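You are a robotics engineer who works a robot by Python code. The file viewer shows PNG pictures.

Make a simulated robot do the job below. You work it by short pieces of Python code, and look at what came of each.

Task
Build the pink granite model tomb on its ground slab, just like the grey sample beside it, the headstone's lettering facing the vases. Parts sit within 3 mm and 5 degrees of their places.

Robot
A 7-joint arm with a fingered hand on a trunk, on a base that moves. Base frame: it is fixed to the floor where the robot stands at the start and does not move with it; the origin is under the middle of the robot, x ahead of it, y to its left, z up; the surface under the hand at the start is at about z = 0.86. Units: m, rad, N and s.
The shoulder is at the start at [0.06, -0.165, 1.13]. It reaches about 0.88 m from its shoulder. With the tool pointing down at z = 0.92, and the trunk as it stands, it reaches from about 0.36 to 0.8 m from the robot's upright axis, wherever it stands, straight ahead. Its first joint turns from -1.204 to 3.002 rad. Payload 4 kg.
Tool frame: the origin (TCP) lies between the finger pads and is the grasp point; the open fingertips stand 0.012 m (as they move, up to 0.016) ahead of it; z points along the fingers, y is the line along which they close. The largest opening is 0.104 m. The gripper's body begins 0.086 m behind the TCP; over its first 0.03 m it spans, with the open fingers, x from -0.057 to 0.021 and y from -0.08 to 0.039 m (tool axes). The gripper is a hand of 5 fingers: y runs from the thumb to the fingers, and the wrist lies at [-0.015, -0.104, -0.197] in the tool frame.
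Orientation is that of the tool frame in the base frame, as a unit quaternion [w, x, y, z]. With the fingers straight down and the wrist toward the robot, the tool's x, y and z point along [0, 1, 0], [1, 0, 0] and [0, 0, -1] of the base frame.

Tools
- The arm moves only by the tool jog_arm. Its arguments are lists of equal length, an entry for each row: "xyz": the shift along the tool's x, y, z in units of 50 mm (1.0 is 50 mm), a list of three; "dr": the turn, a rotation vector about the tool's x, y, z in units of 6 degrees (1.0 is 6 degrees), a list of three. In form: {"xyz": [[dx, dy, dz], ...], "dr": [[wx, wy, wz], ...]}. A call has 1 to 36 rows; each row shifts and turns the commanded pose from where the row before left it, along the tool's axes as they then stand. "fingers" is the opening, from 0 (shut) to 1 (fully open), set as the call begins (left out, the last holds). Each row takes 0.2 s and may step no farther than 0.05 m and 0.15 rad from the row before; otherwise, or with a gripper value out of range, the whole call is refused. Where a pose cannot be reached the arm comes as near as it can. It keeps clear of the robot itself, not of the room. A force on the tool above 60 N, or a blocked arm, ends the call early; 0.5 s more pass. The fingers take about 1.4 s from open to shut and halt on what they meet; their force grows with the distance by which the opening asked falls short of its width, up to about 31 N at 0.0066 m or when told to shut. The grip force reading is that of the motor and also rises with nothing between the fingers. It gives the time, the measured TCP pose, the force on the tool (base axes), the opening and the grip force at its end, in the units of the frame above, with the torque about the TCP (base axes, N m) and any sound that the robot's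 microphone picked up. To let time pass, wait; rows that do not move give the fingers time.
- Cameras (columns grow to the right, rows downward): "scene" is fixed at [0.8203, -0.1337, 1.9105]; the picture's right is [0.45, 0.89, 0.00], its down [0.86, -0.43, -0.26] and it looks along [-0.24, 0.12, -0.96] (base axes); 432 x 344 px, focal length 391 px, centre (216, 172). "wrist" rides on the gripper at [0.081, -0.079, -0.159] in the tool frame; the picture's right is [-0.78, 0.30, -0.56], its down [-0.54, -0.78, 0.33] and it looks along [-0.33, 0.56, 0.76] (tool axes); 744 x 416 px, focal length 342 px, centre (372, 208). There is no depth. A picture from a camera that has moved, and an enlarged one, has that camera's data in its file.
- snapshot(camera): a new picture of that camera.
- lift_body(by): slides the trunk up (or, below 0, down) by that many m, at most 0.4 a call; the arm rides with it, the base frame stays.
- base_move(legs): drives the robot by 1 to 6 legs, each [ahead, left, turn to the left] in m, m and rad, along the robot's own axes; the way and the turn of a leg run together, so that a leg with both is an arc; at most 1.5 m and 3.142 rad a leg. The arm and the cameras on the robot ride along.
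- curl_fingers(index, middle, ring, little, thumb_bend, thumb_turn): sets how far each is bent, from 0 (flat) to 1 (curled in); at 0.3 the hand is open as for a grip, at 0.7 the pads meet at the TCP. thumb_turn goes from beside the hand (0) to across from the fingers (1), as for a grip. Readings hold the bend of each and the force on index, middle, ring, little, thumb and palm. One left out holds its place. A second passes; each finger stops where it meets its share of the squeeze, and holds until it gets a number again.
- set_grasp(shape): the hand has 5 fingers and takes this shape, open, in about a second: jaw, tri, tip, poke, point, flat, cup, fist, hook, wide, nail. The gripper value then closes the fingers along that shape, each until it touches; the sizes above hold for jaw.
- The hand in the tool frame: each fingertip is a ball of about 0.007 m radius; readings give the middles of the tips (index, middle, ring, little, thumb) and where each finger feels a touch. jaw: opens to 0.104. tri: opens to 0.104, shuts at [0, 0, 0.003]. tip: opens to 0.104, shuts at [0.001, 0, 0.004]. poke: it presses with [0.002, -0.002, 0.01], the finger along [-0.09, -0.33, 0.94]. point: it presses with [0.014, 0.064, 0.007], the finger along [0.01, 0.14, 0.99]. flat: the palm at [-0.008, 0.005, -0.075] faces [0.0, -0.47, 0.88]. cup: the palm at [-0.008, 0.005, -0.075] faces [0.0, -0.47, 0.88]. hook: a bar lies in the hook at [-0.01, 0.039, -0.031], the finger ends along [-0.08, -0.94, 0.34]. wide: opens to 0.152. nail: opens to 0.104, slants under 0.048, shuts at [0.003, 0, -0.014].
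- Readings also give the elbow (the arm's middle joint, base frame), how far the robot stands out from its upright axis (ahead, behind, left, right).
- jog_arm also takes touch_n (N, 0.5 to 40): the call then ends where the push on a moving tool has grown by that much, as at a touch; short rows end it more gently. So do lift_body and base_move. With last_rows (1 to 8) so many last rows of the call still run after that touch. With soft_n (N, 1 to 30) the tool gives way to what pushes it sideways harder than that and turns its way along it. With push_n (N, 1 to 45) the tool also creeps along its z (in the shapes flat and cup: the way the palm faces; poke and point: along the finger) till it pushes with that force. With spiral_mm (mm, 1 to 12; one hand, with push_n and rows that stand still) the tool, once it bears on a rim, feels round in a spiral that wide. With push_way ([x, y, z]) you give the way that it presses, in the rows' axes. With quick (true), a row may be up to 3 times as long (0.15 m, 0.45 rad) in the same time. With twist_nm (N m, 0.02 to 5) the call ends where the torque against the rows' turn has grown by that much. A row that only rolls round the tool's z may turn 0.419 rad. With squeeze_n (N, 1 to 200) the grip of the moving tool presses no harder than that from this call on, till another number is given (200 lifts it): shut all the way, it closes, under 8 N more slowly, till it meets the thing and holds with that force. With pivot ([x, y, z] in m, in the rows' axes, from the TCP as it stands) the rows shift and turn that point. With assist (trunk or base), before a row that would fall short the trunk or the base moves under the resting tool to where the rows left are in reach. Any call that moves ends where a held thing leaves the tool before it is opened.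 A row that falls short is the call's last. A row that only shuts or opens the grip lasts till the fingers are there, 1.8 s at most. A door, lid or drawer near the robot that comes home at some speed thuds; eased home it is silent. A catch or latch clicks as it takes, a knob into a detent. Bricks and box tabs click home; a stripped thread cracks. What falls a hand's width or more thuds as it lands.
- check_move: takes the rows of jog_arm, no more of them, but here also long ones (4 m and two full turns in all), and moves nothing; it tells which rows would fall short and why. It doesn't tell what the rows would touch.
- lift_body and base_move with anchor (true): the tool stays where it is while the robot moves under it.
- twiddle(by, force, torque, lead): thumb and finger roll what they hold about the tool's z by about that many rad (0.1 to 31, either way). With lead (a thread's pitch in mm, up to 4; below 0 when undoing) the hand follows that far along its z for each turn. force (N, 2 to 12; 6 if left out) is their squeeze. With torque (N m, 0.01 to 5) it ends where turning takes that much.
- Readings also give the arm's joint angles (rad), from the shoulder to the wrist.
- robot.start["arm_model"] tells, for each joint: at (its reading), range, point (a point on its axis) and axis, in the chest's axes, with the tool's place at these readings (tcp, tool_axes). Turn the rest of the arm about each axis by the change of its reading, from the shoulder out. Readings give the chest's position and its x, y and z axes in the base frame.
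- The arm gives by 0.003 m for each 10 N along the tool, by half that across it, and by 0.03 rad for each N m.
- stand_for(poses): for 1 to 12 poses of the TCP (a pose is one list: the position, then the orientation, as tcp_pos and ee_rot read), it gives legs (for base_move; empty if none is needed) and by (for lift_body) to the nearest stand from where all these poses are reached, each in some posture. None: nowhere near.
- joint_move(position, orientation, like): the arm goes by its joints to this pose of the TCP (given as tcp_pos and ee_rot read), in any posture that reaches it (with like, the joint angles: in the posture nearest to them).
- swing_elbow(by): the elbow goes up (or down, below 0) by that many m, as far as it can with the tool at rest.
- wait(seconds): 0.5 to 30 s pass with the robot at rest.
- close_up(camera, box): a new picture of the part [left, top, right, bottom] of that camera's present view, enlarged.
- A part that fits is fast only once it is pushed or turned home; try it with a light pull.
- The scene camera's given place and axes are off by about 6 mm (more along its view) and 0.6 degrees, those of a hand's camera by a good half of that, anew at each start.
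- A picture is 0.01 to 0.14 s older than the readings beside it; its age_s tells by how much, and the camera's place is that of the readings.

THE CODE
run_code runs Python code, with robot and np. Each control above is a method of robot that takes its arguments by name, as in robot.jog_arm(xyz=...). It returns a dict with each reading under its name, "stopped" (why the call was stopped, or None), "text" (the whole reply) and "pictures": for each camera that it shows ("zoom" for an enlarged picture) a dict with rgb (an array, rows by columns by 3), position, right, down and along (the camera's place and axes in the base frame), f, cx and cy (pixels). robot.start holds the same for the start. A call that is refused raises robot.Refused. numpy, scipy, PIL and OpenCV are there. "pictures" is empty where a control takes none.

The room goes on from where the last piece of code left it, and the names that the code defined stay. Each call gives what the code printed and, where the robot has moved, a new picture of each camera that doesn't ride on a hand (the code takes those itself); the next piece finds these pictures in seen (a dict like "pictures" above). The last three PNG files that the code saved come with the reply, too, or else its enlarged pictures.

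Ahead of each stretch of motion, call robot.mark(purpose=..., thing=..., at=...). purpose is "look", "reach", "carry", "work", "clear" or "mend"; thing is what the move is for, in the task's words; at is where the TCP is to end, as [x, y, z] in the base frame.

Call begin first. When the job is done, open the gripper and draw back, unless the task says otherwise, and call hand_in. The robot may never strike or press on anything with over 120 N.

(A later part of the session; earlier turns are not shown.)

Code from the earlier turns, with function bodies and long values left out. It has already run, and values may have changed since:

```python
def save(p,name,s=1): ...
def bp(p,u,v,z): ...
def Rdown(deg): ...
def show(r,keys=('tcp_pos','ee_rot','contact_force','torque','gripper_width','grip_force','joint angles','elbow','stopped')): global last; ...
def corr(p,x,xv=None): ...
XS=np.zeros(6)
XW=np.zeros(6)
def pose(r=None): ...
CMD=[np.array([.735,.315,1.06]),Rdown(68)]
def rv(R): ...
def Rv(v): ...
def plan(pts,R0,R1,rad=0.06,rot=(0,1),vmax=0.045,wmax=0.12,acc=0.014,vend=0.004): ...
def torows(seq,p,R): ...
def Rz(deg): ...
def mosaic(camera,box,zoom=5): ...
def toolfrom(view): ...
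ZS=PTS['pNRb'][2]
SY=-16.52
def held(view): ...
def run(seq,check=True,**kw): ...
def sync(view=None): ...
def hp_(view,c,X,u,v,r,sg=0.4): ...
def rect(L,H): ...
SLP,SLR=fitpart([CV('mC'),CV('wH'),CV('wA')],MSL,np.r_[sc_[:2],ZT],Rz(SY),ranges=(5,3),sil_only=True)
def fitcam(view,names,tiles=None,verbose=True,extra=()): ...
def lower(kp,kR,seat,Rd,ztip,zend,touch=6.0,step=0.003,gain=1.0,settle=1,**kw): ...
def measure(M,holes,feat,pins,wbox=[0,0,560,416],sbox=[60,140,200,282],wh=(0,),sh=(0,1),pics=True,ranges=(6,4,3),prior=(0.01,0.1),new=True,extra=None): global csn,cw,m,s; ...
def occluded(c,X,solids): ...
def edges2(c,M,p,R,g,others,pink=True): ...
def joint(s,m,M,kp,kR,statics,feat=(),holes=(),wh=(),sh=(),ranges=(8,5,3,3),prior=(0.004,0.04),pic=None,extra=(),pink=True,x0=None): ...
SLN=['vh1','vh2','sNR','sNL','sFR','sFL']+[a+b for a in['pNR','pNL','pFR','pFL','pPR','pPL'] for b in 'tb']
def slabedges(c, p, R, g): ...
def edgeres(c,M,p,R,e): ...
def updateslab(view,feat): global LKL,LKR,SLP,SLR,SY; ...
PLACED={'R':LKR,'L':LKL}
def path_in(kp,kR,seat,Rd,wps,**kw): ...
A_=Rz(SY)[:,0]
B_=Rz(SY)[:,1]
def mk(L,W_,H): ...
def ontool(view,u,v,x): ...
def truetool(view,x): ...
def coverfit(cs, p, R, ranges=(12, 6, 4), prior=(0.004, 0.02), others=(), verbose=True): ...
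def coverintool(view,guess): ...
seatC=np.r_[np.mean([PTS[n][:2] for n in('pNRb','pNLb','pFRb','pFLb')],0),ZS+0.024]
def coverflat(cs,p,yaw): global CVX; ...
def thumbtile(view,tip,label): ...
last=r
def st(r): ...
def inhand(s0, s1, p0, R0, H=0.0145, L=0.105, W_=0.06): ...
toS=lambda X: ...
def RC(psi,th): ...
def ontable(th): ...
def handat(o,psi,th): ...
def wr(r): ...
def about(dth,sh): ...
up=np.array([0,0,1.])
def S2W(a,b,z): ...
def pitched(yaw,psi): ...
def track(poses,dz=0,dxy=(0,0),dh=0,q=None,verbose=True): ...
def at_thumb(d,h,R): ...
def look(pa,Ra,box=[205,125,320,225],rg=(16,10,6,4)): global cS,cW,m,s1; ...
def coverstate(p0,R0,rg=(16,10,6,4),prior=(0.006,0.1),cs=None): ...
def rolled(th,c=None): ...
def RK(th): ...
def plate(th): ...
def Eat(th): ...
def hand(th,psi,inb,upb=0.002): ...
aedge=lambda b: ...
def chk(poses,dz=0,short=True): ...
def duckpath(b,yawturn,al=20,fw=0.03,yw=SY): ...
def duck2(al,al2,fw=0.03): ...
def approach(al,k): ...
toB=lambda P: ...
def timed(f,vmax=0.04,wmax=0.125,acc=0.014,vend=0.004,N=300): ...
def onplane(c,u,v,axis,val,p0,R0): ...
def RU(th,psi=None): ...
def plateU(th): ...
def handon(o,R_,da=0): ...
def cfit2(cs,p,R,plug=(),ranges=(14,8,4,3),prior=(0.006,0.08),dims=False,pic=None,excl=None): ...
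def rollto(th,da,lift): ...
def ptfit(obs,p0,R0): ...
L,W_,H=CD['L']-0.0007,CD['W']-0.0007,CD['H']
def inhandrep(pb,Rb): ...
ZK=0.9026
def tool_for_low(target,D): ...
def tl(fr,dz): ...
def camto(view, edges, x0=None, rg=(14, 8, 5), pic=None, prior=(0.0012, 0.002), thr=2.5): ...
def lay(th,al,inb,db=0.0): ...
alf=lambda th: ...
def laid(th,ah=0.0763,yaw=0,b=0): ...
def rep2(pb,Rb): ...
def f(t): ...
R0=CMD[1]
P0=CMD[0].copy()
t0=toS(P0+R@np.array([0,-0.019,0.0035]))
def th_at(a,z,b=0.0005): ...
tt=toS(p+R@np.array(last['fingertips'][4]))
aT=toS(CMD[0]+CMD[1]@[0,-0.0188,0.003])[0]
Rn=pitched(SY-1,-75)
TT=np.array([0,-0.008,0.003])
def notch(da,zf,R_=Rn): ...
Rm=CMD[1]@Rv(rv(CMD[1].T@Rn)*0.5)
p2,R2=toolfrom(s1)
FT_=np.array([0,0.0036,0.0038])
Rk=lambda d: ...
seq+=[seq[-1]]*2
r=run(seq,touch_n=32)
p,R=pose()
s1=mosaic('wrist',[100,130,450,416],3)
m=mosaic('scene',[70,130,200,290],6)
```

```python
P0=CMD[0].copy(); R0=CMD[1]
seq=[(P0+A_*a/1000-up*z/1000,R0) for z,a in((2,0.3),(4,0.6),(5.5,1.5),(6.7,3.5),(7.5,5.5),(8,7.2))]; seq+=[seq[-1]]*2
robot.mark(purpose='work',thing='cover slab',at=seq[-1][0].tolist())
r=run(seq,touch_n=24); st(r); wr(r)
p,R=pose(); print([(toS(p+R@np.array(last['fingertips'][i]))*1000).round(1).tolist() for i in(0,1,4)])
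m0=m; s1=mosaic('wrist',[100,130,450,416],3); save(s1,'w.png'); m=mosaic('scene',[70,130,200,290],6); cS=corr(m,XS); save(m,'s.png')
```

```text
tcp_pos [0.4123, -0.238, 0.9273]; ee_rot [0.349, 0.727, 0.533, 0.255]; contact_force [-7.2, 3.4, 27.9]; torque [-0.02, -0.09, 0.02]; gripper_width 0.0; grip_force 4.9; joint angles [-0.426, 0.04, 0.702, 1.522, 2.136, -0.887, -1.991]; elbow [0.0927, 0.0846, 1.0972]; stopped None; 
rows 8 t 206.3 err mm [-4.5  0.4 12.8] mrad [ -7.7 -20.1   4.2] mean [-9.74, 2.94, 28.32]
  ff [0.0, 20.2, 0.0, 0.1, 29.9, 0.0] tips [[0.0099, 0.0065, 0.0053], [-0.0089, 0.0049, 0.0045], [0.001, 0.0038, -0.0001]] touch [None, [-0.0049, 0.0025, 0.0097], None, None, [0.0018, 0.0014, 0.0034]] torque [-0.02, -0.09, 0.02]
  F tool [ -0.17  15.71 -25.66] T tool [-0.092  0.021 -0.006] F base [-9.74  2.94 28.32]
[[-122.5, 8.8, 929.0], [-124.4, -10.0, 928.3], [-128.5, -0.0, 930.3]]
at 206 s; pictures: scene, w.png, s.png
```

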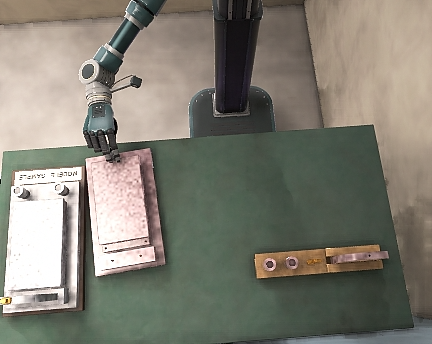

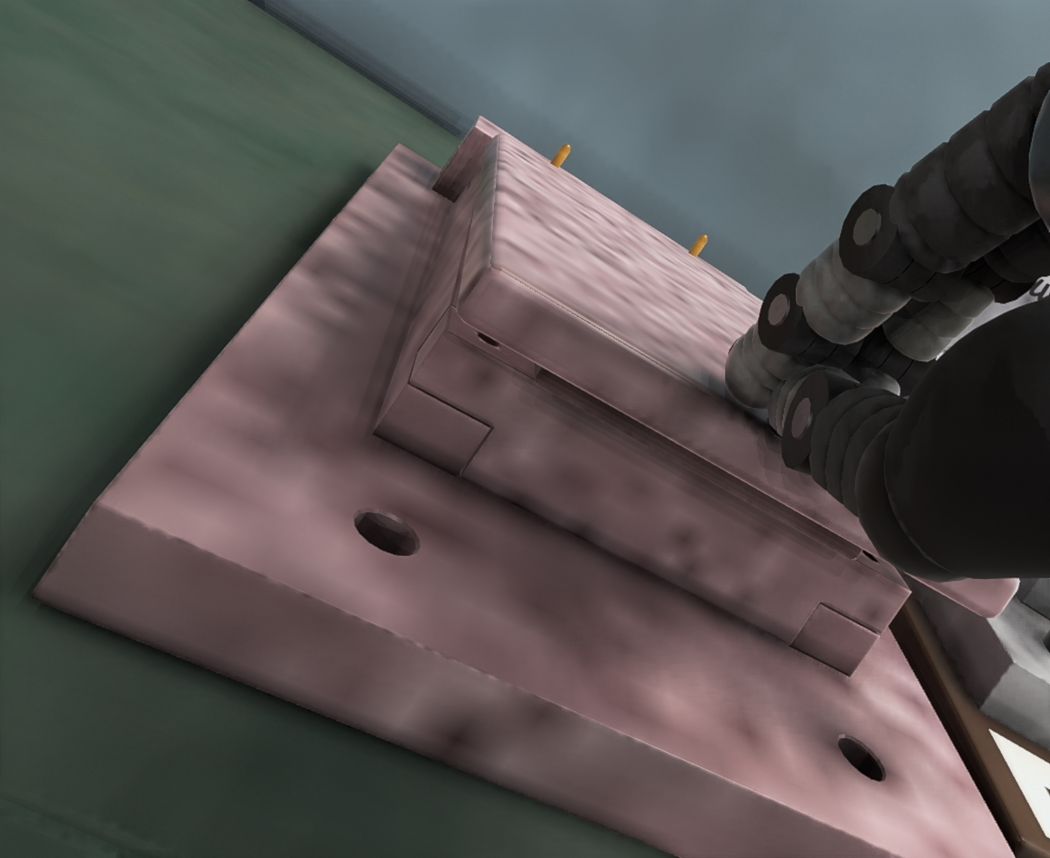

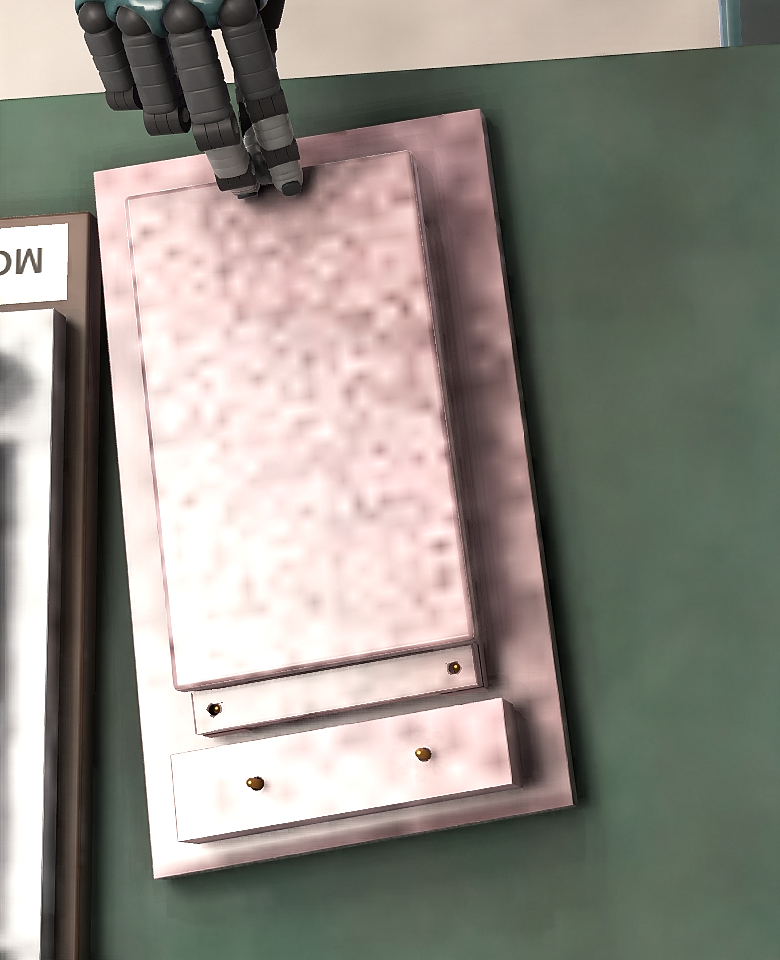

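```python
FT_=np.array([0,0.0082,0.0038]); TT=np.array([0,-0.009,0.003])
P0=CMD[0].copy(); R0=CMD[1]
seq=[(P0+up*0.008-A_*0.003,R0),(P0+up*0.0165-A_*0.007,R0),(P0+up*0.0185-A_*0.0105,Rk(41))]
robot.mark(purpose='work',thing='cover slab',at=seq[-1][0].tolist())
r=run(seq,fingers=0.03); st(r); wr(r)
p,R=pose(); print([(toS(p+R@np.array(last['fingertips'][i]))*1000).round(1).tolist() for i in(0,1,4)])
s1=mosaic('wrist',[100,130,450,416],3); save(s1,'w.png'); m=mosaic('scene',[70,130,200,290],6); cS=corr(m,XS); save(m,'s.png'); print(toS(p),toS(toolfrom(s1)[0]),toS(CMD[0]))
print([toS(bp(cS,u,v,0.9245)).round(4) for u,v in((410,151),(127,197))])
```

```text
tcp_pos [0.4065, -0.2354, 0.9333]; ee_rot [0.336, 0.733, 0.538, 0.244]; contact_force [-1.1, 0.3, 0.1]; torque [0.01, 0.0, -0.01]; gripper_width 0.004; grip_force 0.0; joint angles [-0.473, 0.035, 0.696, 1.592, 2.103, -0.85, -1.939]; elbow [0.0779, 0.0893, 1.0984]; stopped None; 
rows 3 t 207.3 err mm [-0.2 -0.1  0.3] mrad [-4.1 -0.4  4.1] mean None
  ff [0.0, 0.1, 0.1, 0.1, 0.1, 0.0] tips [[0.0088, 0.0069, 0.0033], [-0.0089, 0.0081, 0.0043], [0.0002, -0.0113, 0.0027]] touch None torque [0.01, 0.0, -0.01]
  F tool [-0.05 -0.67 -0.93] T tool [ 0.003 -0.001  0.014] F base [-1.1  0.3  0.1]
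[[-130.0, 8.5, 936.3], [-128.7, -9.2, 936.6], [-142.5, 0.1, 923.0]]
[-0.1371 -0.0002  0.9333] [-0.137  -0.0007  0.933 ] [-0.1369 -0.      0.933 ]
[array([-0.1277,  0.0626,  0.9245]), array([-0.1279, -0.0624,  0.9245])]
at 207 s; pictures: scene, w.png, s.png
```

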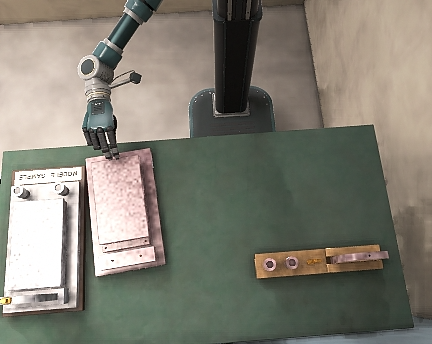

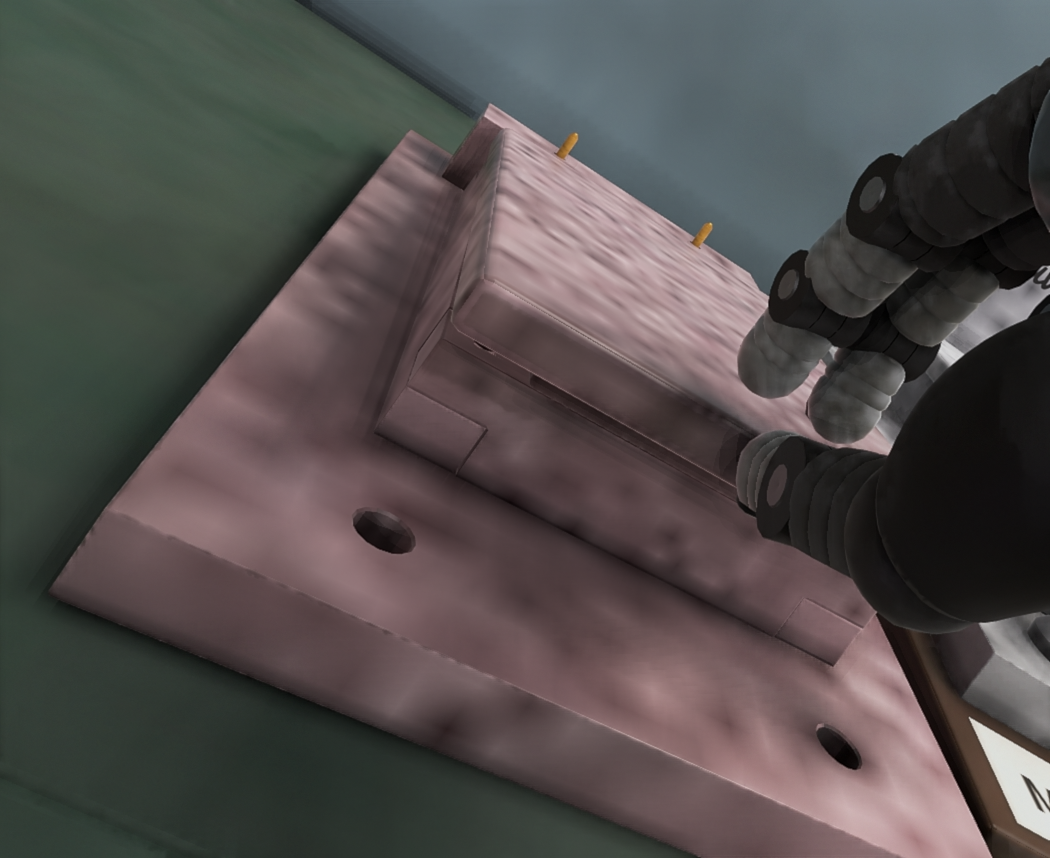

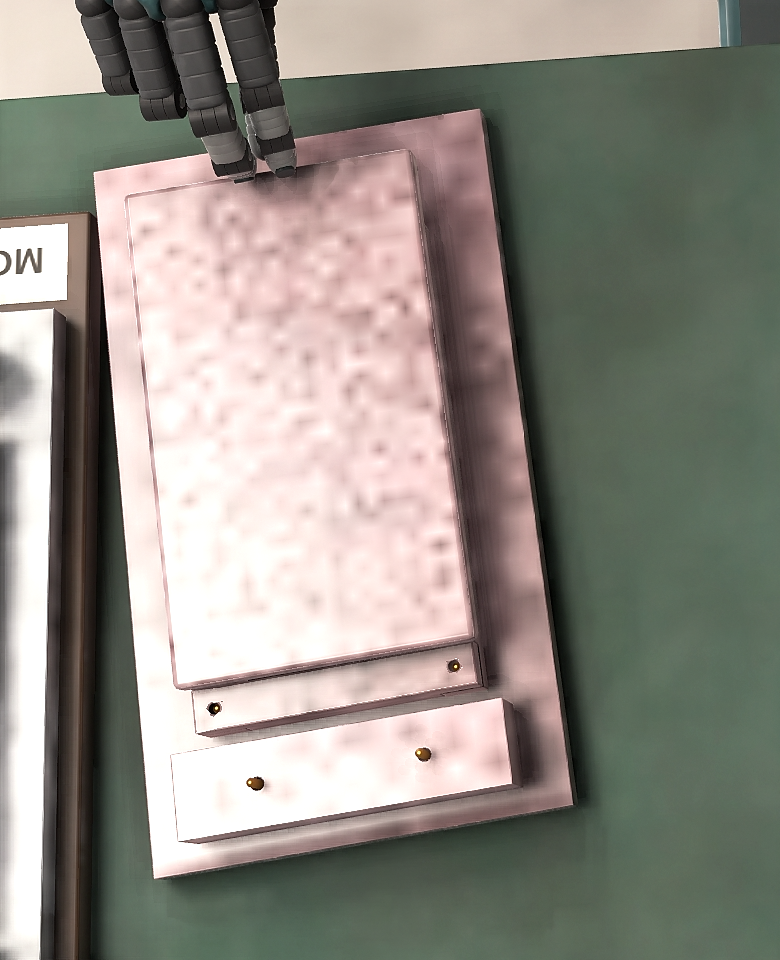

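```python
p,R=pose(); FT_=np.array([0,0.0075,0.0038]); TT=np.array([0,-0.0113,0.0027]); aT=-0.1372; Rq=Rk(47)
print(Rz(-SY)@Rq@(FT_-TT))
seq=[notch(-0.002,0.9345,Rk(45)),notch(-0.0005,0.932,Rq)]+[notch(da,0.932-dz,Rq) for da,dz in((0,0.004),(0.0005,0.008),(0.001,0.012),(0.0015,0.0155),(0.002,0.0185))]; seq+=[seq[-1]]*2
robot.mark(purpose='work',thing='cover slab',at=seq[-1][0].tolist())
r=run(seq,touch_n=38); st(r); wr(r)
p,R=pose(); print([(toS(p+R@np.array(last['fingertips'][i]))*1000).round(1).tolist() for i in(0,1,4)])
s1=mosaic('wrist',[130,130,450,370],4); save(s1,'w.png'); m=mosaic('scene',[70,130,200,290],6); cS=corr(m,XS); save(m,'s.png')
```

```text
[ 0.0145 -0.0003  0.012 ]
tcp_pos [0.4128, -0.2371, 0.9221]; ee_rot [0.306, 0.745, 0.548, 0.226]; contact_force [-9.4, 4.0, 24.5]; torque [0.0, -0.32, 0.08]; gripper_width 0.0056; grip_force 5.0; joint angles [-0.501, 0.122, 0.599, 1.595, 2.098, -0.723, -1.885]; elbow [0.0595, 0.0686, 1.1085]; stopped None; 
rows 9 t 209.6 err mm [-1.7  0.7 10.9] mrad [ -7.7 -29.    8.5] mean [-9.0, 4.24, 24.98]
  ff [13.0, 12.4, 0.1, 0.0, 3.5, 0.0] tips [[0.0089, 0.0105, 0.0045], [-0.0083, 0.012, 0.0044], [0.0001, -0.0077, 0.0031]] touch [[0.0113, 0.0094, 0.0094], [-0.0049, 0.0102, 0.0113], None, None, [0.0, -0.0043, 0.0073]] torque [0.0, -0.32, 0.08]
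  F tool [  1.41  10.57 -24.68] T tool [-0.305  0.124  0.01 ] F base [-9.    4.24 24.98]
[[-119.9, 8.8, 926.3], [-119.1, -8.4, 927.4], [-133.9, 0.2, 914.5]]
at 210 s; pictures: scene, w.png, s.png
```

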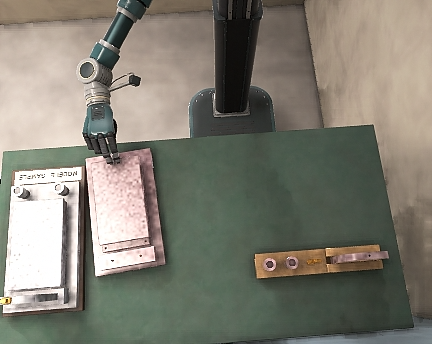

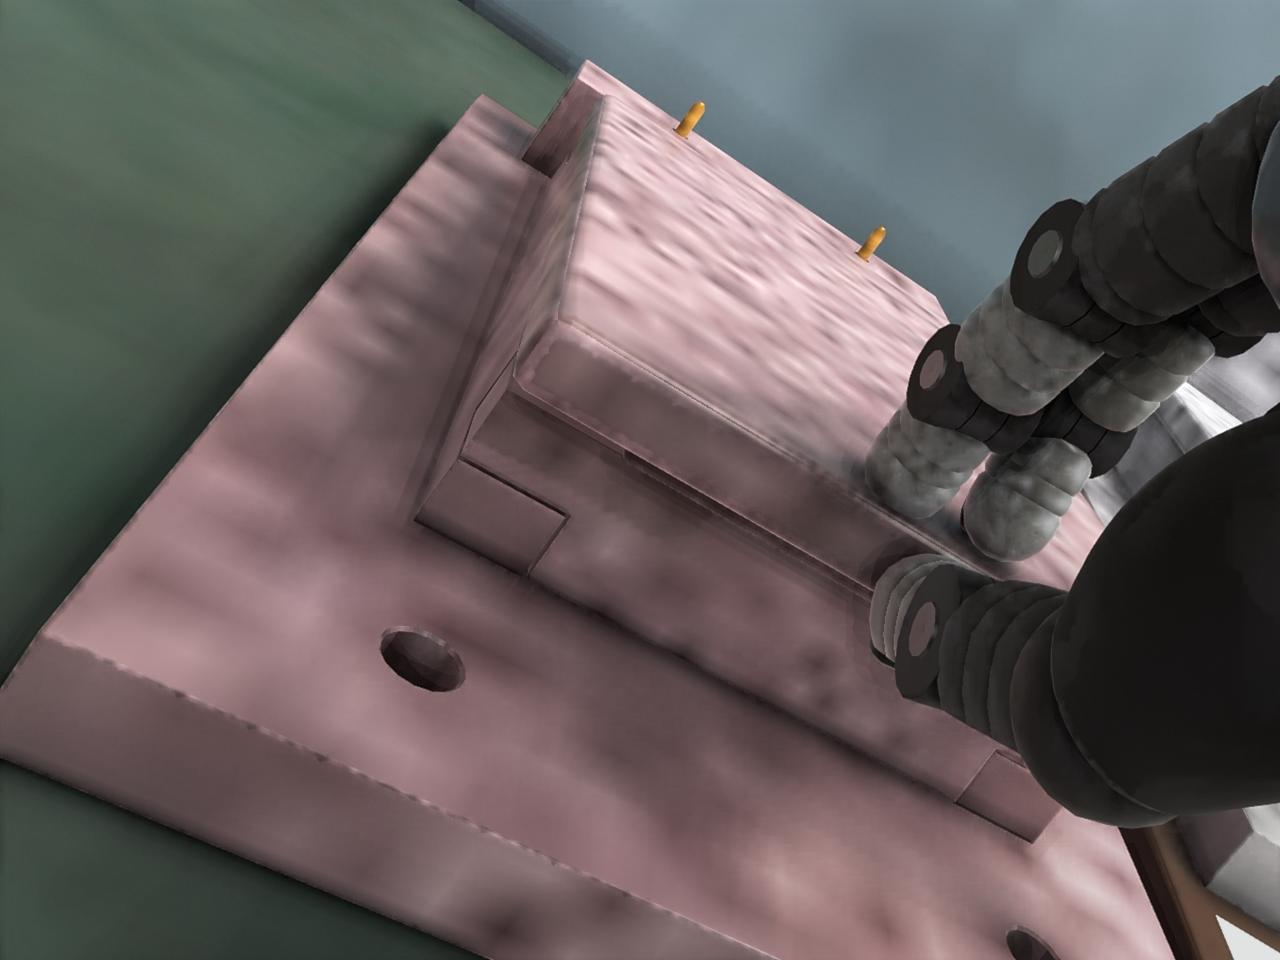

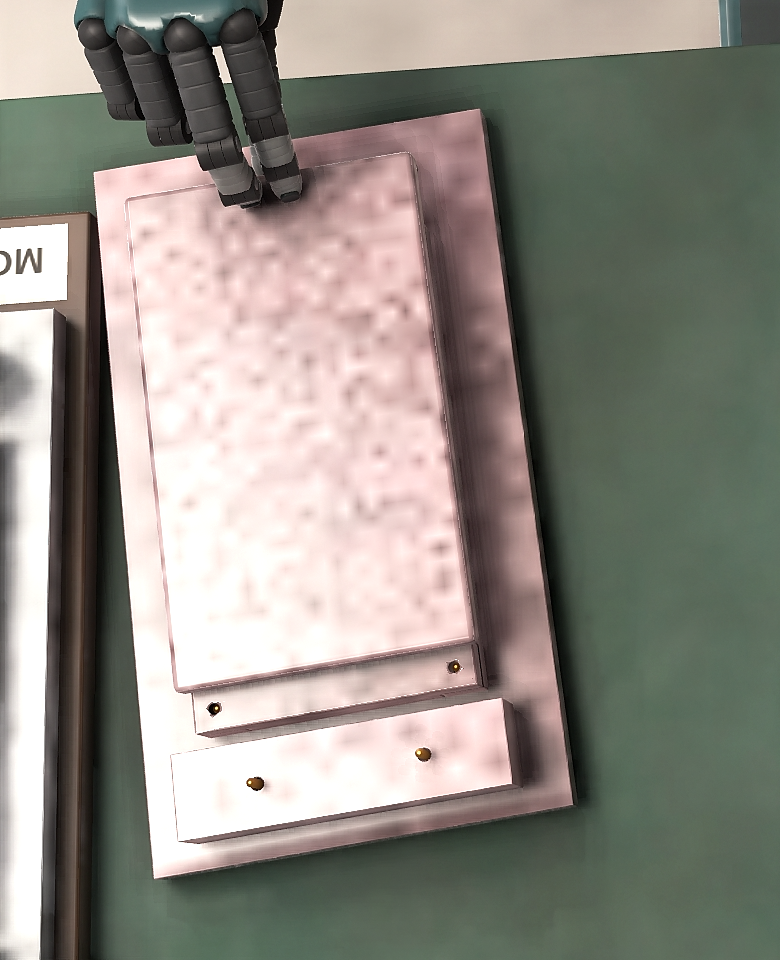

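```python
P0=CMD[0].copy(); R0=CMD[1]
seq=[(P0+A_*a/1000-up*z/1000,R0) for z,a in((2,0.3),(3.2,1.8),(3.5,4),(3.5,6.5))]; seq+=[seq[-1]]*2
robot.mark(purpose='work',thing='cover slab',at=seq[-1][0].tolist())
r=run(seq,touch_n=14); st(r); wr(r)
p,R=pose(); print([(toS(p+R@np.array(last['fingertips'][i]))*1000).round(1).tolist() for i in(0,1,4)])
s1=mosaic('wrist',[130,130,450,370],4); save(s1,'w.png'); m=mosaic('scene',[70,130,200,290],6); cS=corr(m,XS); save(m,'s.png')
```

```text
tcp_pos [0.4166, -0.239, 0.923]; ee_rot [0.308, 0.745, 0.546, 0.228]; contact_force [-10.8, 2.8, 30.4]; torque [-0.02, -0.46, 0.04]; gripper_width 0.0061; grip_force 4.9; joint angles [-0.483, 0.122, 0.597, 1.581, 2.098, -0.724, -1.892]; elbow [0.0638, 0.0666, 1.1067]; stopped None; 
rows 6 t 210.9 err mm [-4.1  0.6 15.3] mrad [ -7.7 -35.4   5.8] mean [-10.27, 3.06, 30.44]
  ff [16.3, 14.5, 0.0, 0.0, 2.6, 0.1] tips [[0.0095, 0.011, 0.0053], [-0.0074, 0.0146, 0.004], [0.0002, -0.0068, 0.0026]] touch [[0.0111, 0.0101, 0.01], [-0.0051, 0.0114, 0.0111], None, None, [-0.0002, -0.0032, 0.0073]] torque [-0.02, -0.46, 0.04]
  F tool [ -0.06  13.98 -29.09] T tool [-0.445  0.113  0.055] F base [-10.27   3.06  30.44]
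[[-114.8, 8.6, 927.1], [-113.4, -8.3, 930.5], [-129.4, -0.4, 916.4]]
at 211 s; pictures: scene, w.png, s.png
```

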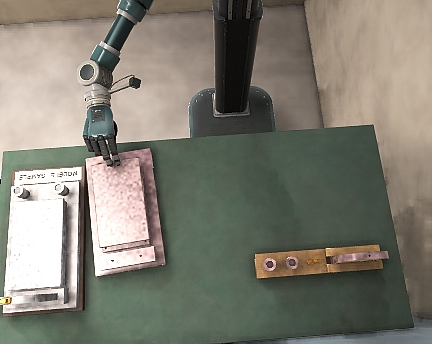

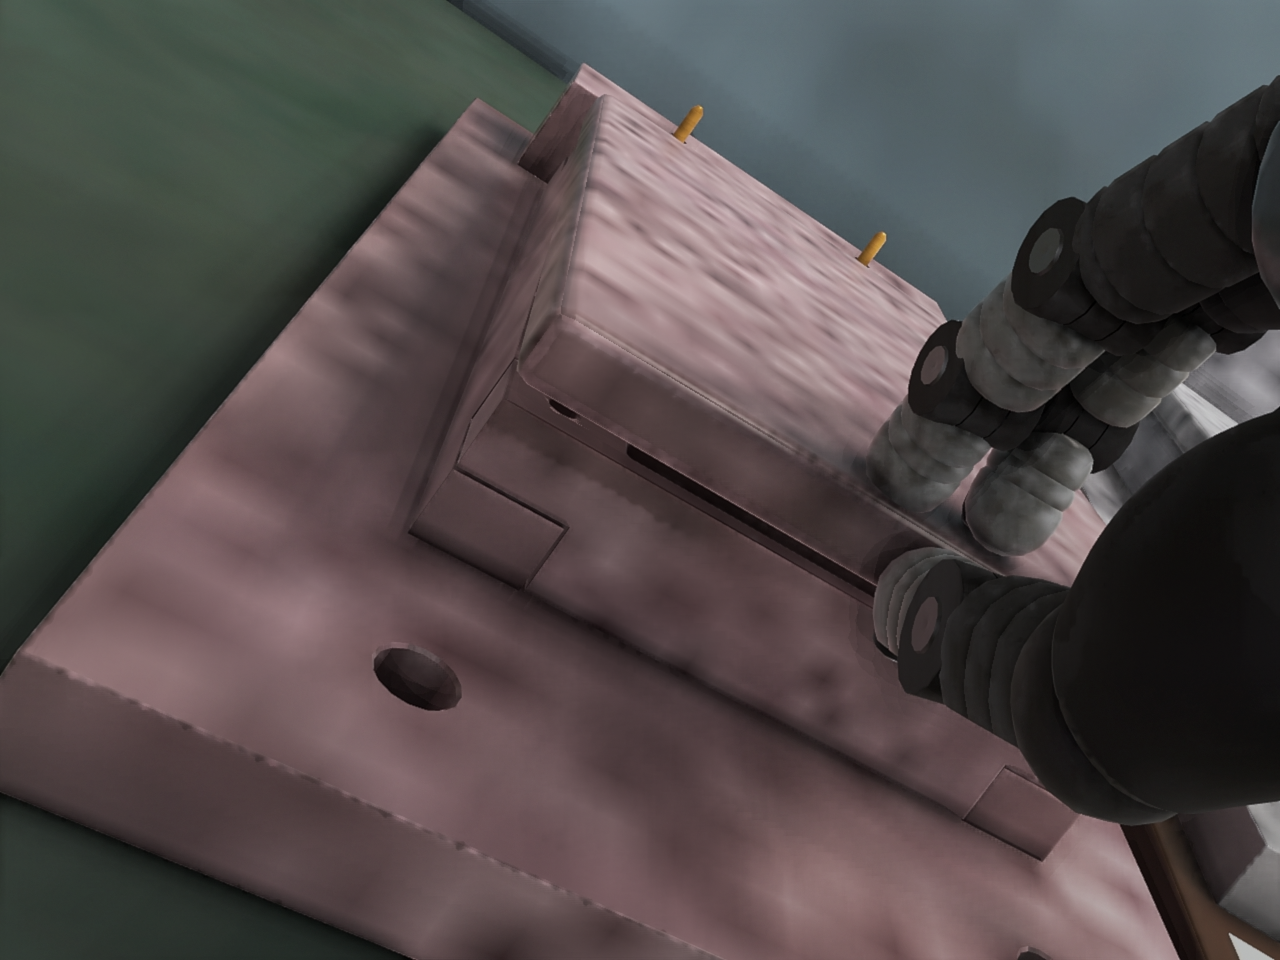

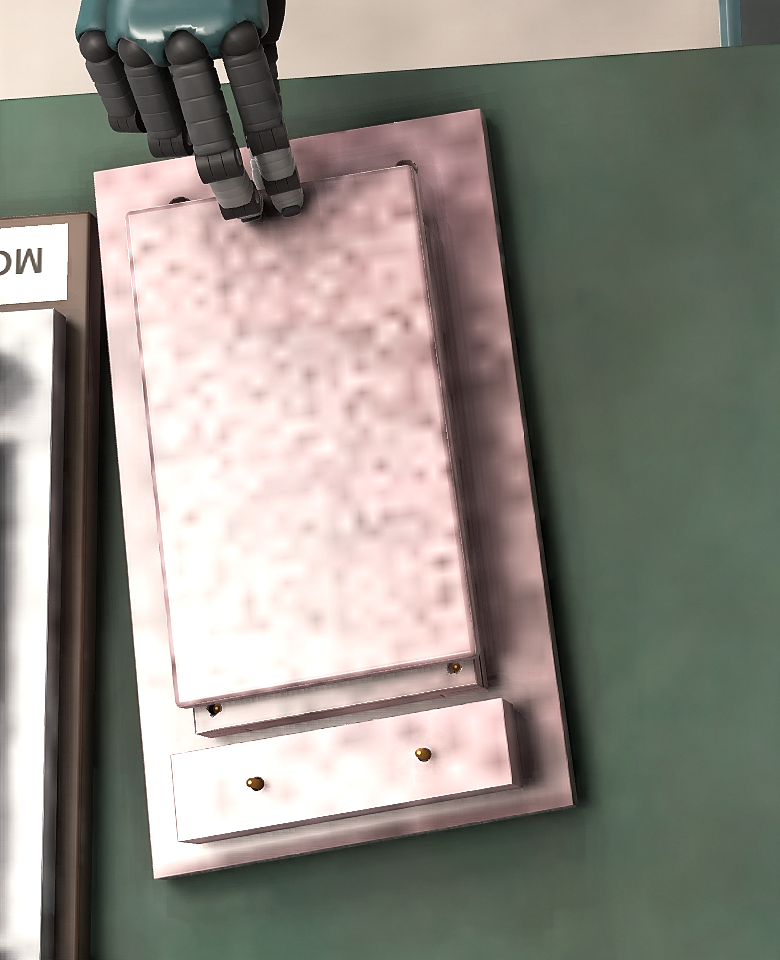

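```python
TT=np.array([0,-0.0155,0.003])
def thumbat(a,z,R_=Rq): return S2W(a,0,z)-R_@TT,R_
P0=CMD[0].copy(); t0=thumbat(-0.1305,0.916)
seq=[(P0+(t0[0]-P0)*0.55,Rq),t0]+[thumbat(a,0.9158) for a in(-0.127,-0.123,-0.1195,-0.1168,-0.1145,-0.1128)]; seq+=[seq[-1]]*2
robot.mark(purpose='work',thing='cover slab',at=seq[-1][0].tolist())
r=run(seq[:2],fingers=0.12); wr(r)
r=run(seq[2:],touch_n=10); st(r); wr(r); print([k for k in r if 'sound' in k or 'hear' in k],r.get('sound'))
p,R=pose(); print([(toS(p+R@np.array(last['fingertips'][i]))*1000).round(1).tolist() for i in(0,1,4)])
s1=mosaic('wrist',[130,100,450,370],4); save(s1,'w.png'); m=mosaic('scene',[70,130,200,290],6); cS=corr(m,XS); save(m,'s.png')
```

```text
tcp_pos [0.4227, -0.241, 0.9282]; ee_rot [0.299, 0.75, 0.548, 0.218]; contact_force [-0.8, -0.7, -0.5]; torque [-0.01, -0.01, 0.02]; gripper_width 0.0151; grip_force 0.0; joint angles [-0.52, 0.145, 0.564, 1.646, 2.075, -0.656, -1.834]; elbow [0.0537, 0.0641, 1.1093]; stopped None; 
rows 2 t 212.3 err mm [ 1.  -1.  -0.6] mrad [-3.  -7.1  1.3] mean None
  F tool [-0.91 -0.74 -0.01] T tool [-0.013  0.009 -0.019] F base [-0.8 -0.7 -0.5]
tcp_pos [0.4368, -0.2445, 0.9282]; ee_rot [0.296, 0.75, 0.55, 0.218]; contact_force [-2.9, 0.7, 1.5]; torque [0.01, 0.07, -0.01]; gripper_width 0.0126; grip_force 0.0; joint angles [-0.485, 0.157, 0.541, 1.63, 2.049, -0.63, -1.815]; elbow [0.0604, 0.056, 1.1082]; stopped None; 
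rows 8 t 214.4 err mm [-1.9  0.6 -0.4] mrad [ 0.6 -2.7  5.6] mean [-3.35, 0.73, 0.94]
  ff [0.0, 0.0, 0.0, 0.1, 2.9, 0.0] tips [[0.0086, 0.0132, 0.0038], [-0.0095, 0.0139, 0.003], [0.0003, -0.0127, 0.0029]] touch [None, None, None, None, [0.0, -0.0135, 0.0088]] torque [0.01, 0.07, -0.01]
  F tool [-0.31 -1.85 -3.02] T tool [ 0.07  -0.015 -0.   ] F base [-3.35  0.73  0.94]
[] None
[[-93.2, 8.3, 934.5], [-93.4, -9.8, 935.5], [-112.8, 0.3, 917.4]]
at 218 s; pictures: scene, w.png, s.png
```

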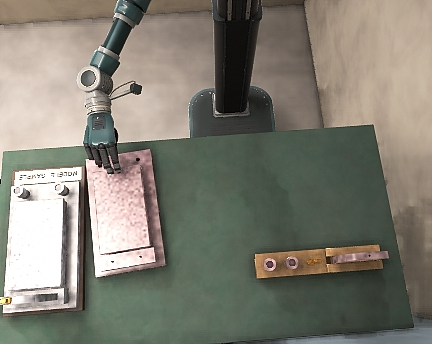

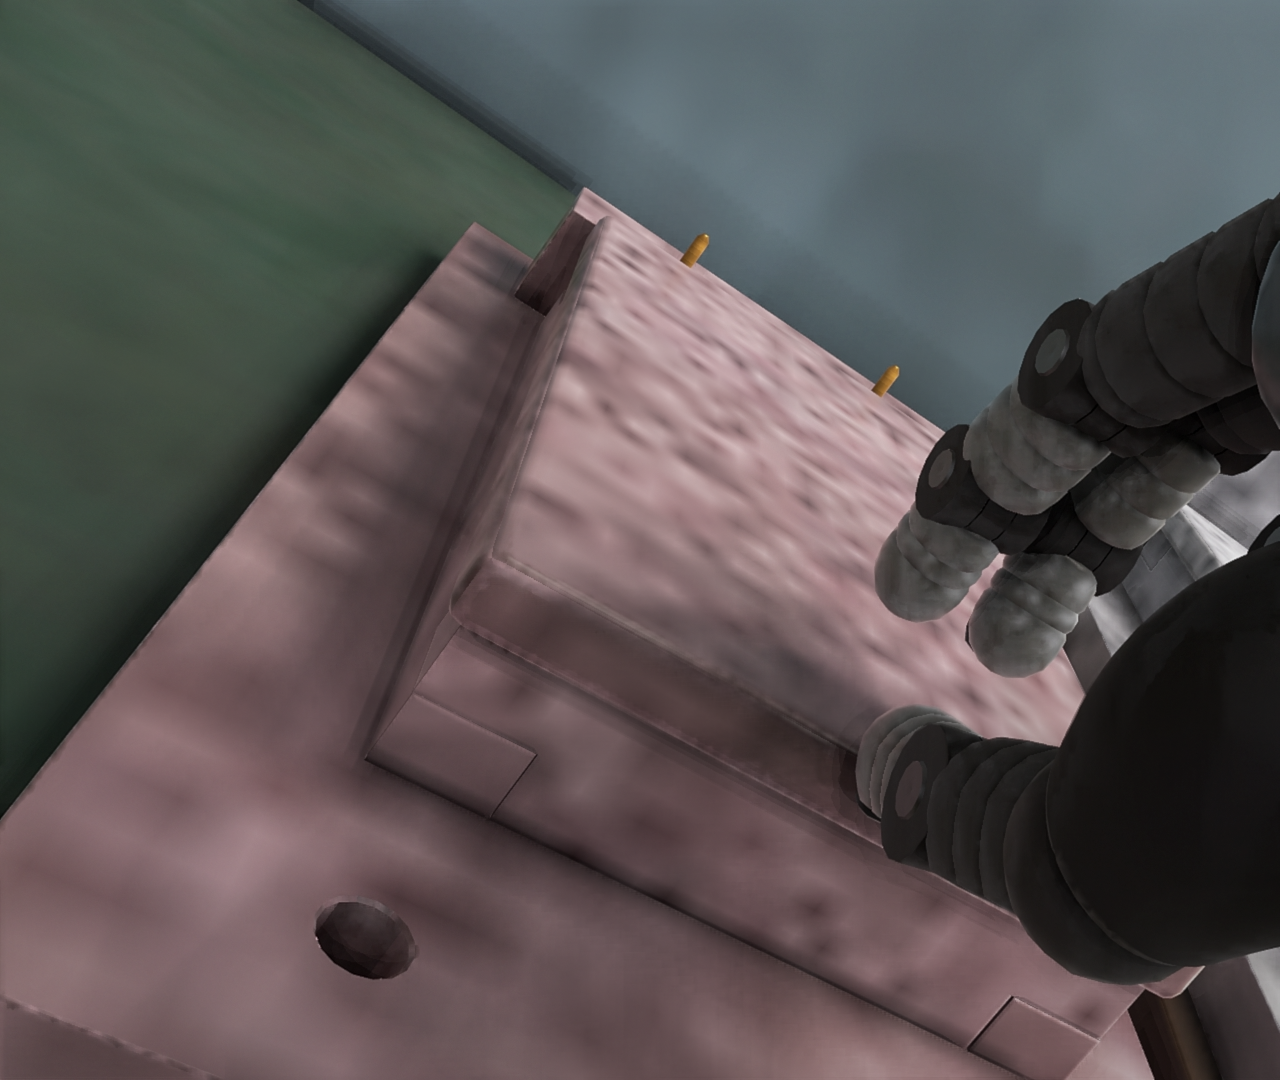

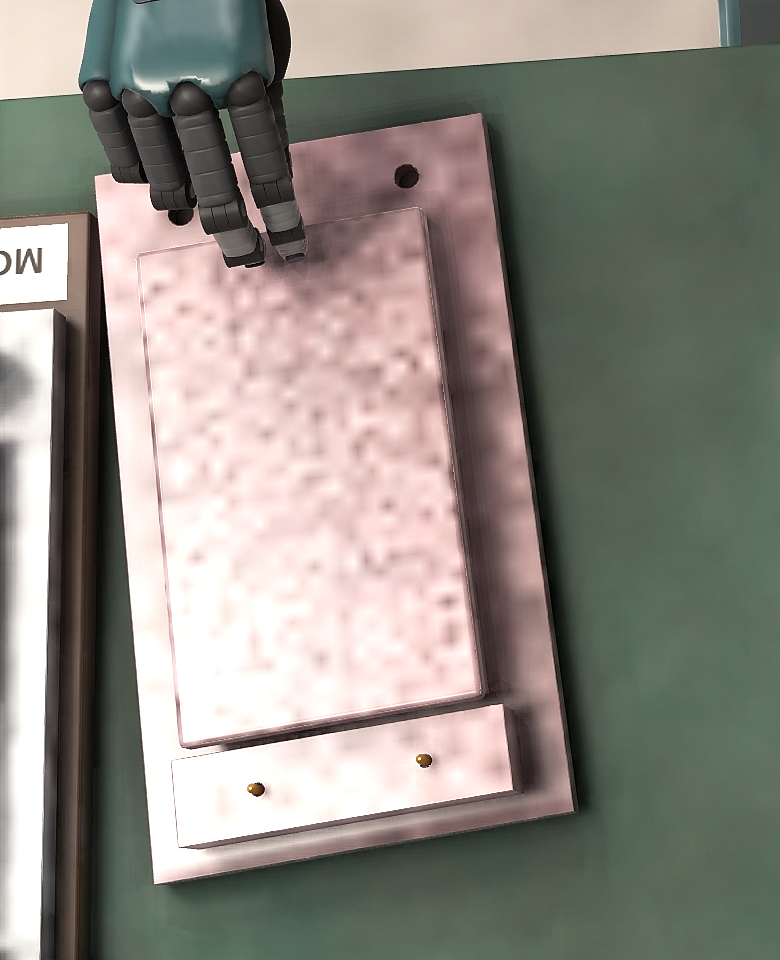

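```python
print(SLN, toS(SLP))
slp0,sy0=SLP.copy(),SY
updateslab(m,['vh2','pPL','pPR'])
Dm=Rz(SY-sy0); seatC=SLP*[1,1,0]+Dm@((seatC-slp0)*[1,1,0])+[0,0,seatC[2]]
SC=np.r_[seatC[:2],0]; RSl=Rz(SY); A_=RSl[:,0].copy(); B_=RSl[:,1].copy(); print(SY,seatC)
ed=[((-0.105,0.058,ZS),(-0.105,-0.055,ZS)),((-0.1,0.09,ZS),(0.15,0.09,ZS)),((-0.105,0.0601,ZK-0.006),(-0.105,0.0601,ZS+0.002)),((0.115,0.07,0.9086),(0.147,0.07,0.9086)),((-0.105,0.042,ZK-0.013),(-0.105,0.042,ZS+0.002)),((-0.105,-0.042,ZK-0.013),(-0.105,-0.042,ZS+0.002)),((-0.105,0.058,ZS+0.012),(-0.105,0.044,ZS+0.012)),((-0.105,-0.058,ZS+0.012),(-0.105,-0.044,ZS+0.012))]
xv=camto(s1,ed,rg=(22,10,5),thr=1.0); cZ=corr(s1,XW,xv)
obs=[(cZ,[L,-W_,H-0.0007],494,560),(cZ,[L,-W_,0.0007],450,613),(cZ,[-L,-W_,H-0.0007],603,217),(cS,[L,-W_,H-0.0007],421,207),(cS,[L,W_,H-0.0007],136,254),(cS,[-L,W_,H],180,743),(cS,[-L,-W_,H],481,692)]
pb,Rb=ptfit(obs,*laid(0,0.1085)); rep2(pb,Rb)
pb,Rb=cfit2([cS,cZ],pb,Rb,ranges=(5,3),prior=(0.001,0.01),pic=('s.png','z.png')); rep2(pb,Rb)
```

```text
['vh1', 'vh2', 'sNR', 'sNL', 'sFR', 'sFL', 'pNRt', 'pNRb', 'pNLt', 'pNLb', 'pFRt', 'pFRb', 'pFLt', 'pFLb', 'pPRt', 'pPRb', 'pPLt', 'pPLb'] [ 0.0001 -0.0001  0.8619]
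slab shift mm, mrad [ 2.13 -0.54 -1.36] 79 [[-0.5, 0.2], [-1.7, -1.5], [12.4, 3.2], [-2.2, -1.1], [17.2, 2.7]]
-16.85723748750234 [ 0.54   -0.2754  0.9026]
cam [ 4.07  0.3   0.56 -1.16  0.83 -3.5 ] [(12, -0.0), (14, 1.2), (13, 1.1), (14, -0.0), (14, 0.1), (14, -0.4), (14, -0.0), (14, -0.5)]
pt res [ 2.5 -6.7 -3.4  6.9  1.3 -0.1 -1.6 -2.5 -0.5 -0.9  0.9  3.5  0.   1.6]
  plug corners (head L,R; foot L,R) [[85.9, 40.4, -10.1], [86.0, -41.6, -11.5], [-85.7, 40.1, -8.4], [-85.6, -41.9, -9.9]]
  plate ends [[109.3, -0.7, -3.0], [-108.7, -1.1, -0.9]]
  n 143 [0.32 0.83]  n 90 [0.77 1.64]
 cover S [ 0.0006 -0.0012  0.9006] ypr [-0.03 -0.46 -0.88] sd [0.11 0.06 0.1  1.95 1.35 0.75] 
  plug corners (head L,R; foot L,R) [[86.3, 39.9, -10.0], [86.3, -42.1, -11.3], [-85.3, 40.0, -8.7], [-85.3, -42.0, -9.9]]
  plate ends [[109.6, -1.2, -2.9], [-108.4, -1.1, -1.1]]
at 218 s; pictures: s.png, z.png
```

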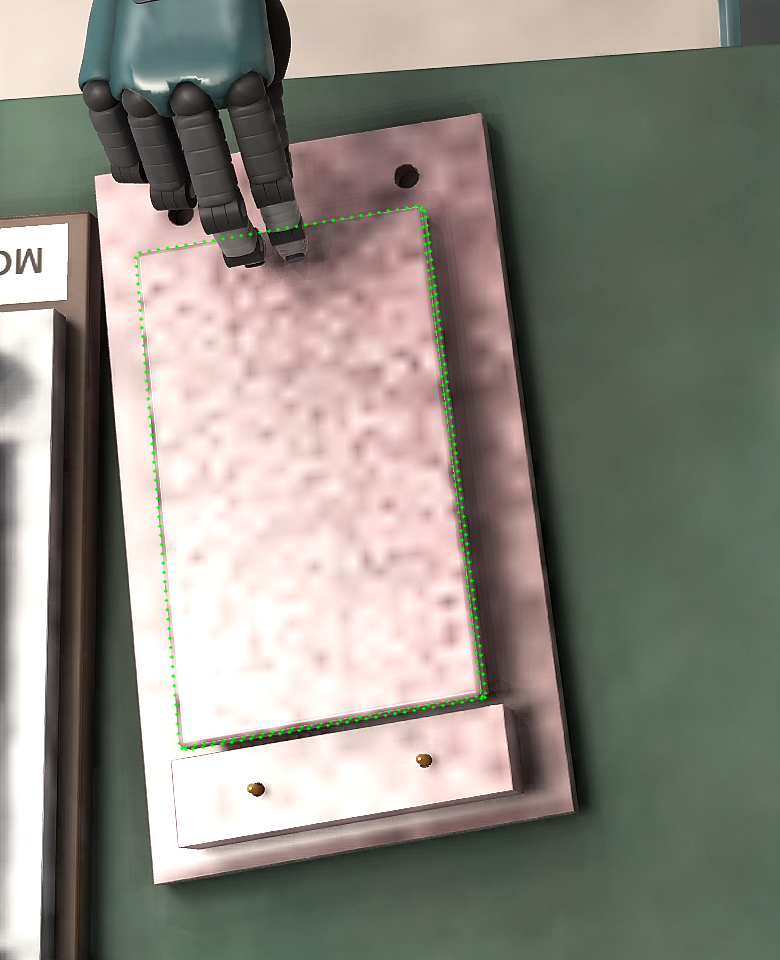

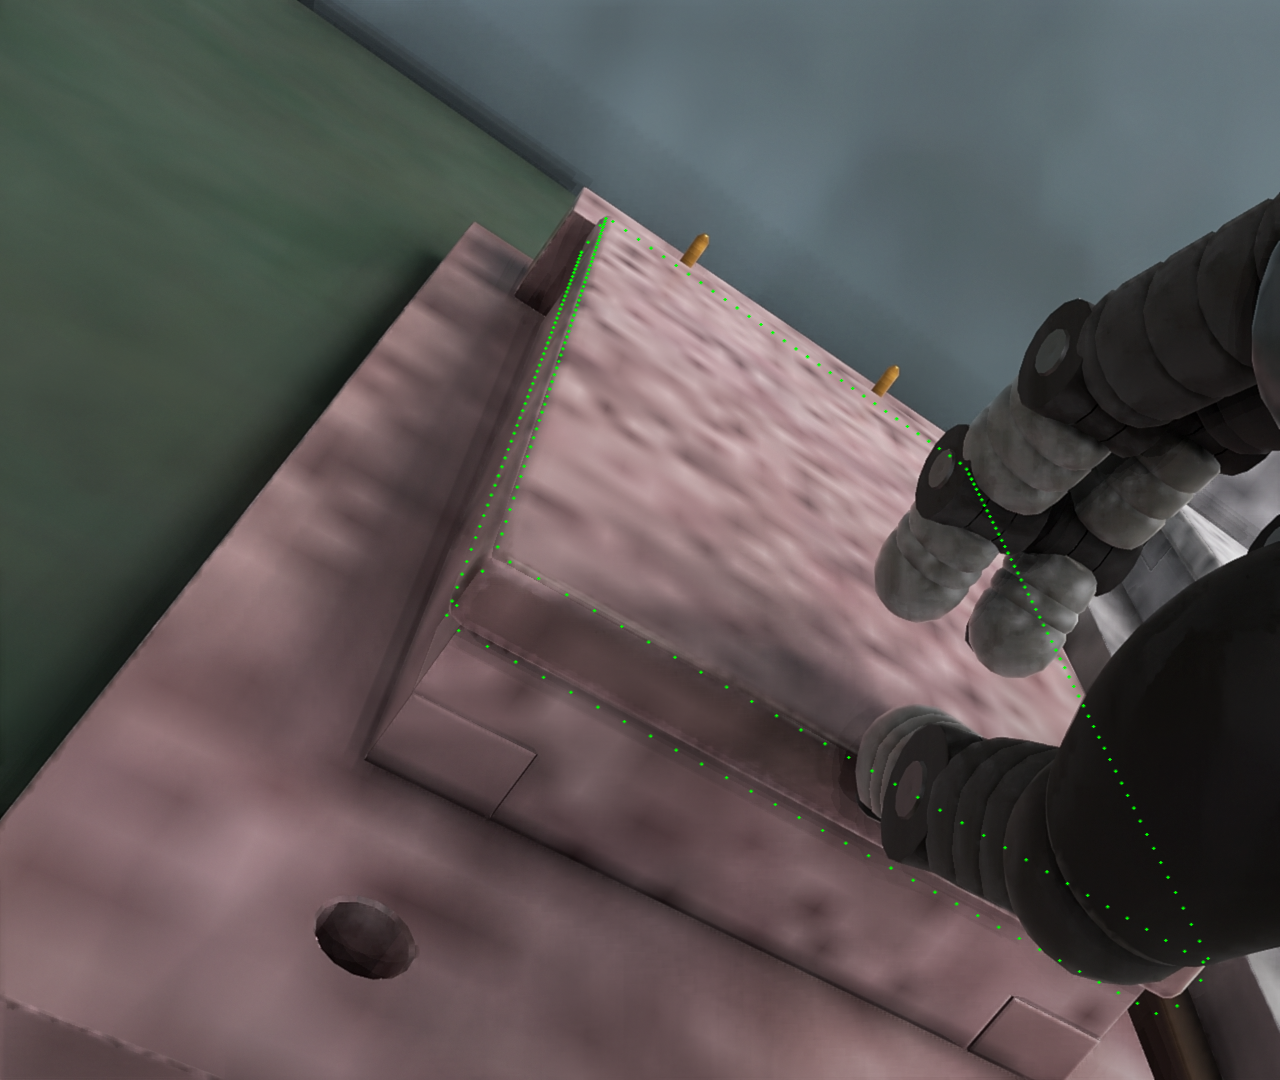

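```python
PLACED['C']=(mk(0.109,0.064,0.0125),S2W(0,0,ZK),Rz(SY))
p,R=pose(); p2,R2=toolfrom(s1); CMD[0]=(p+p2)/2
HS0=np.array([0.9192,0.2008,0.9946]); RY=-22.3; Rh=Rdown(RY); EYh=Rh[:,1]
hov=np.r_[HS0[:2],1.045]-EYh*0.05
seq=plan([CMD[0],CMD[0]-A_*0.006+up*0.05,np.array([0.62,-0.10,1.04]),hov],CMD[1],Rh,rad=[0.04,0.12],rot=(0.04,0.7),vmax=0.046,acc=0.014)
xyz,dr=torows(seq,*CMD); print(len(seq),robot.check_move(xyz=xyz,dr=dr)['text'][:200])
chk([seq[3],seq[6],seq[9],seq[-1]]+[(p_+[0,0,0.17],R_) for p_,R_ in[(hov,Rh),(np.r_[HS0[:2],0.97],Rh),(np.r_[HS0[:2],1.04],Rh),(S2W(0.131,0,1.04),Rdown(SY)),(S2W(0.131,0,1.0),Rdown(SY)),(S2W(0.131,0,1.09),Rdown(SY)),(np.array([0.878,0.1,0.92]),Rh),(S2W(0.131,0,1.1),Rdown(SY)),(np.array([0.857,0.048,0.91]),Rh),(S2W(-0.135,0.052,0.91),Rdown(SY)),(S2W(-0.135,-0.052,0.91),Rdown(SY))]])
robot.mark(purpose='reach',thing='headstone',at=hov.tolist())
r=run(seq,fingers=0.45)
r=robot.lift_body(by=-0.17,anchor=True); show(r); print(r['chest position'])
s1=mosaic('wrist',[0,0,744,416],2); save(s1,'w.png'); m=mosaic('scene',[250,215,400,295],6); cS=corr(m,XS); save(m,'s.png'); cW=corr(s1,XW)
```

```text
18 every row is in reach
fingertips at the last pose, as now bent (base frame): [[0.89, 0.224, 1.042], [0.884, 0.206, 1.043], [0.858, 0.2, 1.101], [0.853, 0.19, 1.108], [0.861, 0.225, 1.043]]
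15 every row is in reach
tcp_pos [0.8751, 0.2209, 1.0458]; ee_rot [0.001, 0.829, 0.559, 0.0]; contact_force [-0.3, 1.0, -0.8]; torque [-0.01, 0.0, 0.02]; gripper_width 0.0453; grip_force 0.2; joint angles [1.005, -0.278, -1.206, 0.93, 0.248, -1.314, 1.136]; elbow [0.5113, 0.0535, 1.2448]; stopped None; 
rows 18 t 227.5 err mm [2.2 1.1 0.8] mrad [-1.7 -1.1  5. ] mean None
tcp_pos [0.8749, 0.2196, 1.0463]; ee_rot [0.001, 0.829, 0.559, 0.0]; contact_force [0.3, -0.1, 0.6]; torque [0.01, 0.02, -0.01]; gripper_width 0.0453; grip_force 0.1; joint angles [1.244, -0.281, -1.056, 1.098, 0.389, -1.627, 1.047]; elbow [0.5458, 0.0415, 1.1437]; stopped None; 
[0.228, 0.2334, 1.2397]
at 231 s; pictures: scene, w.png, s.png
```

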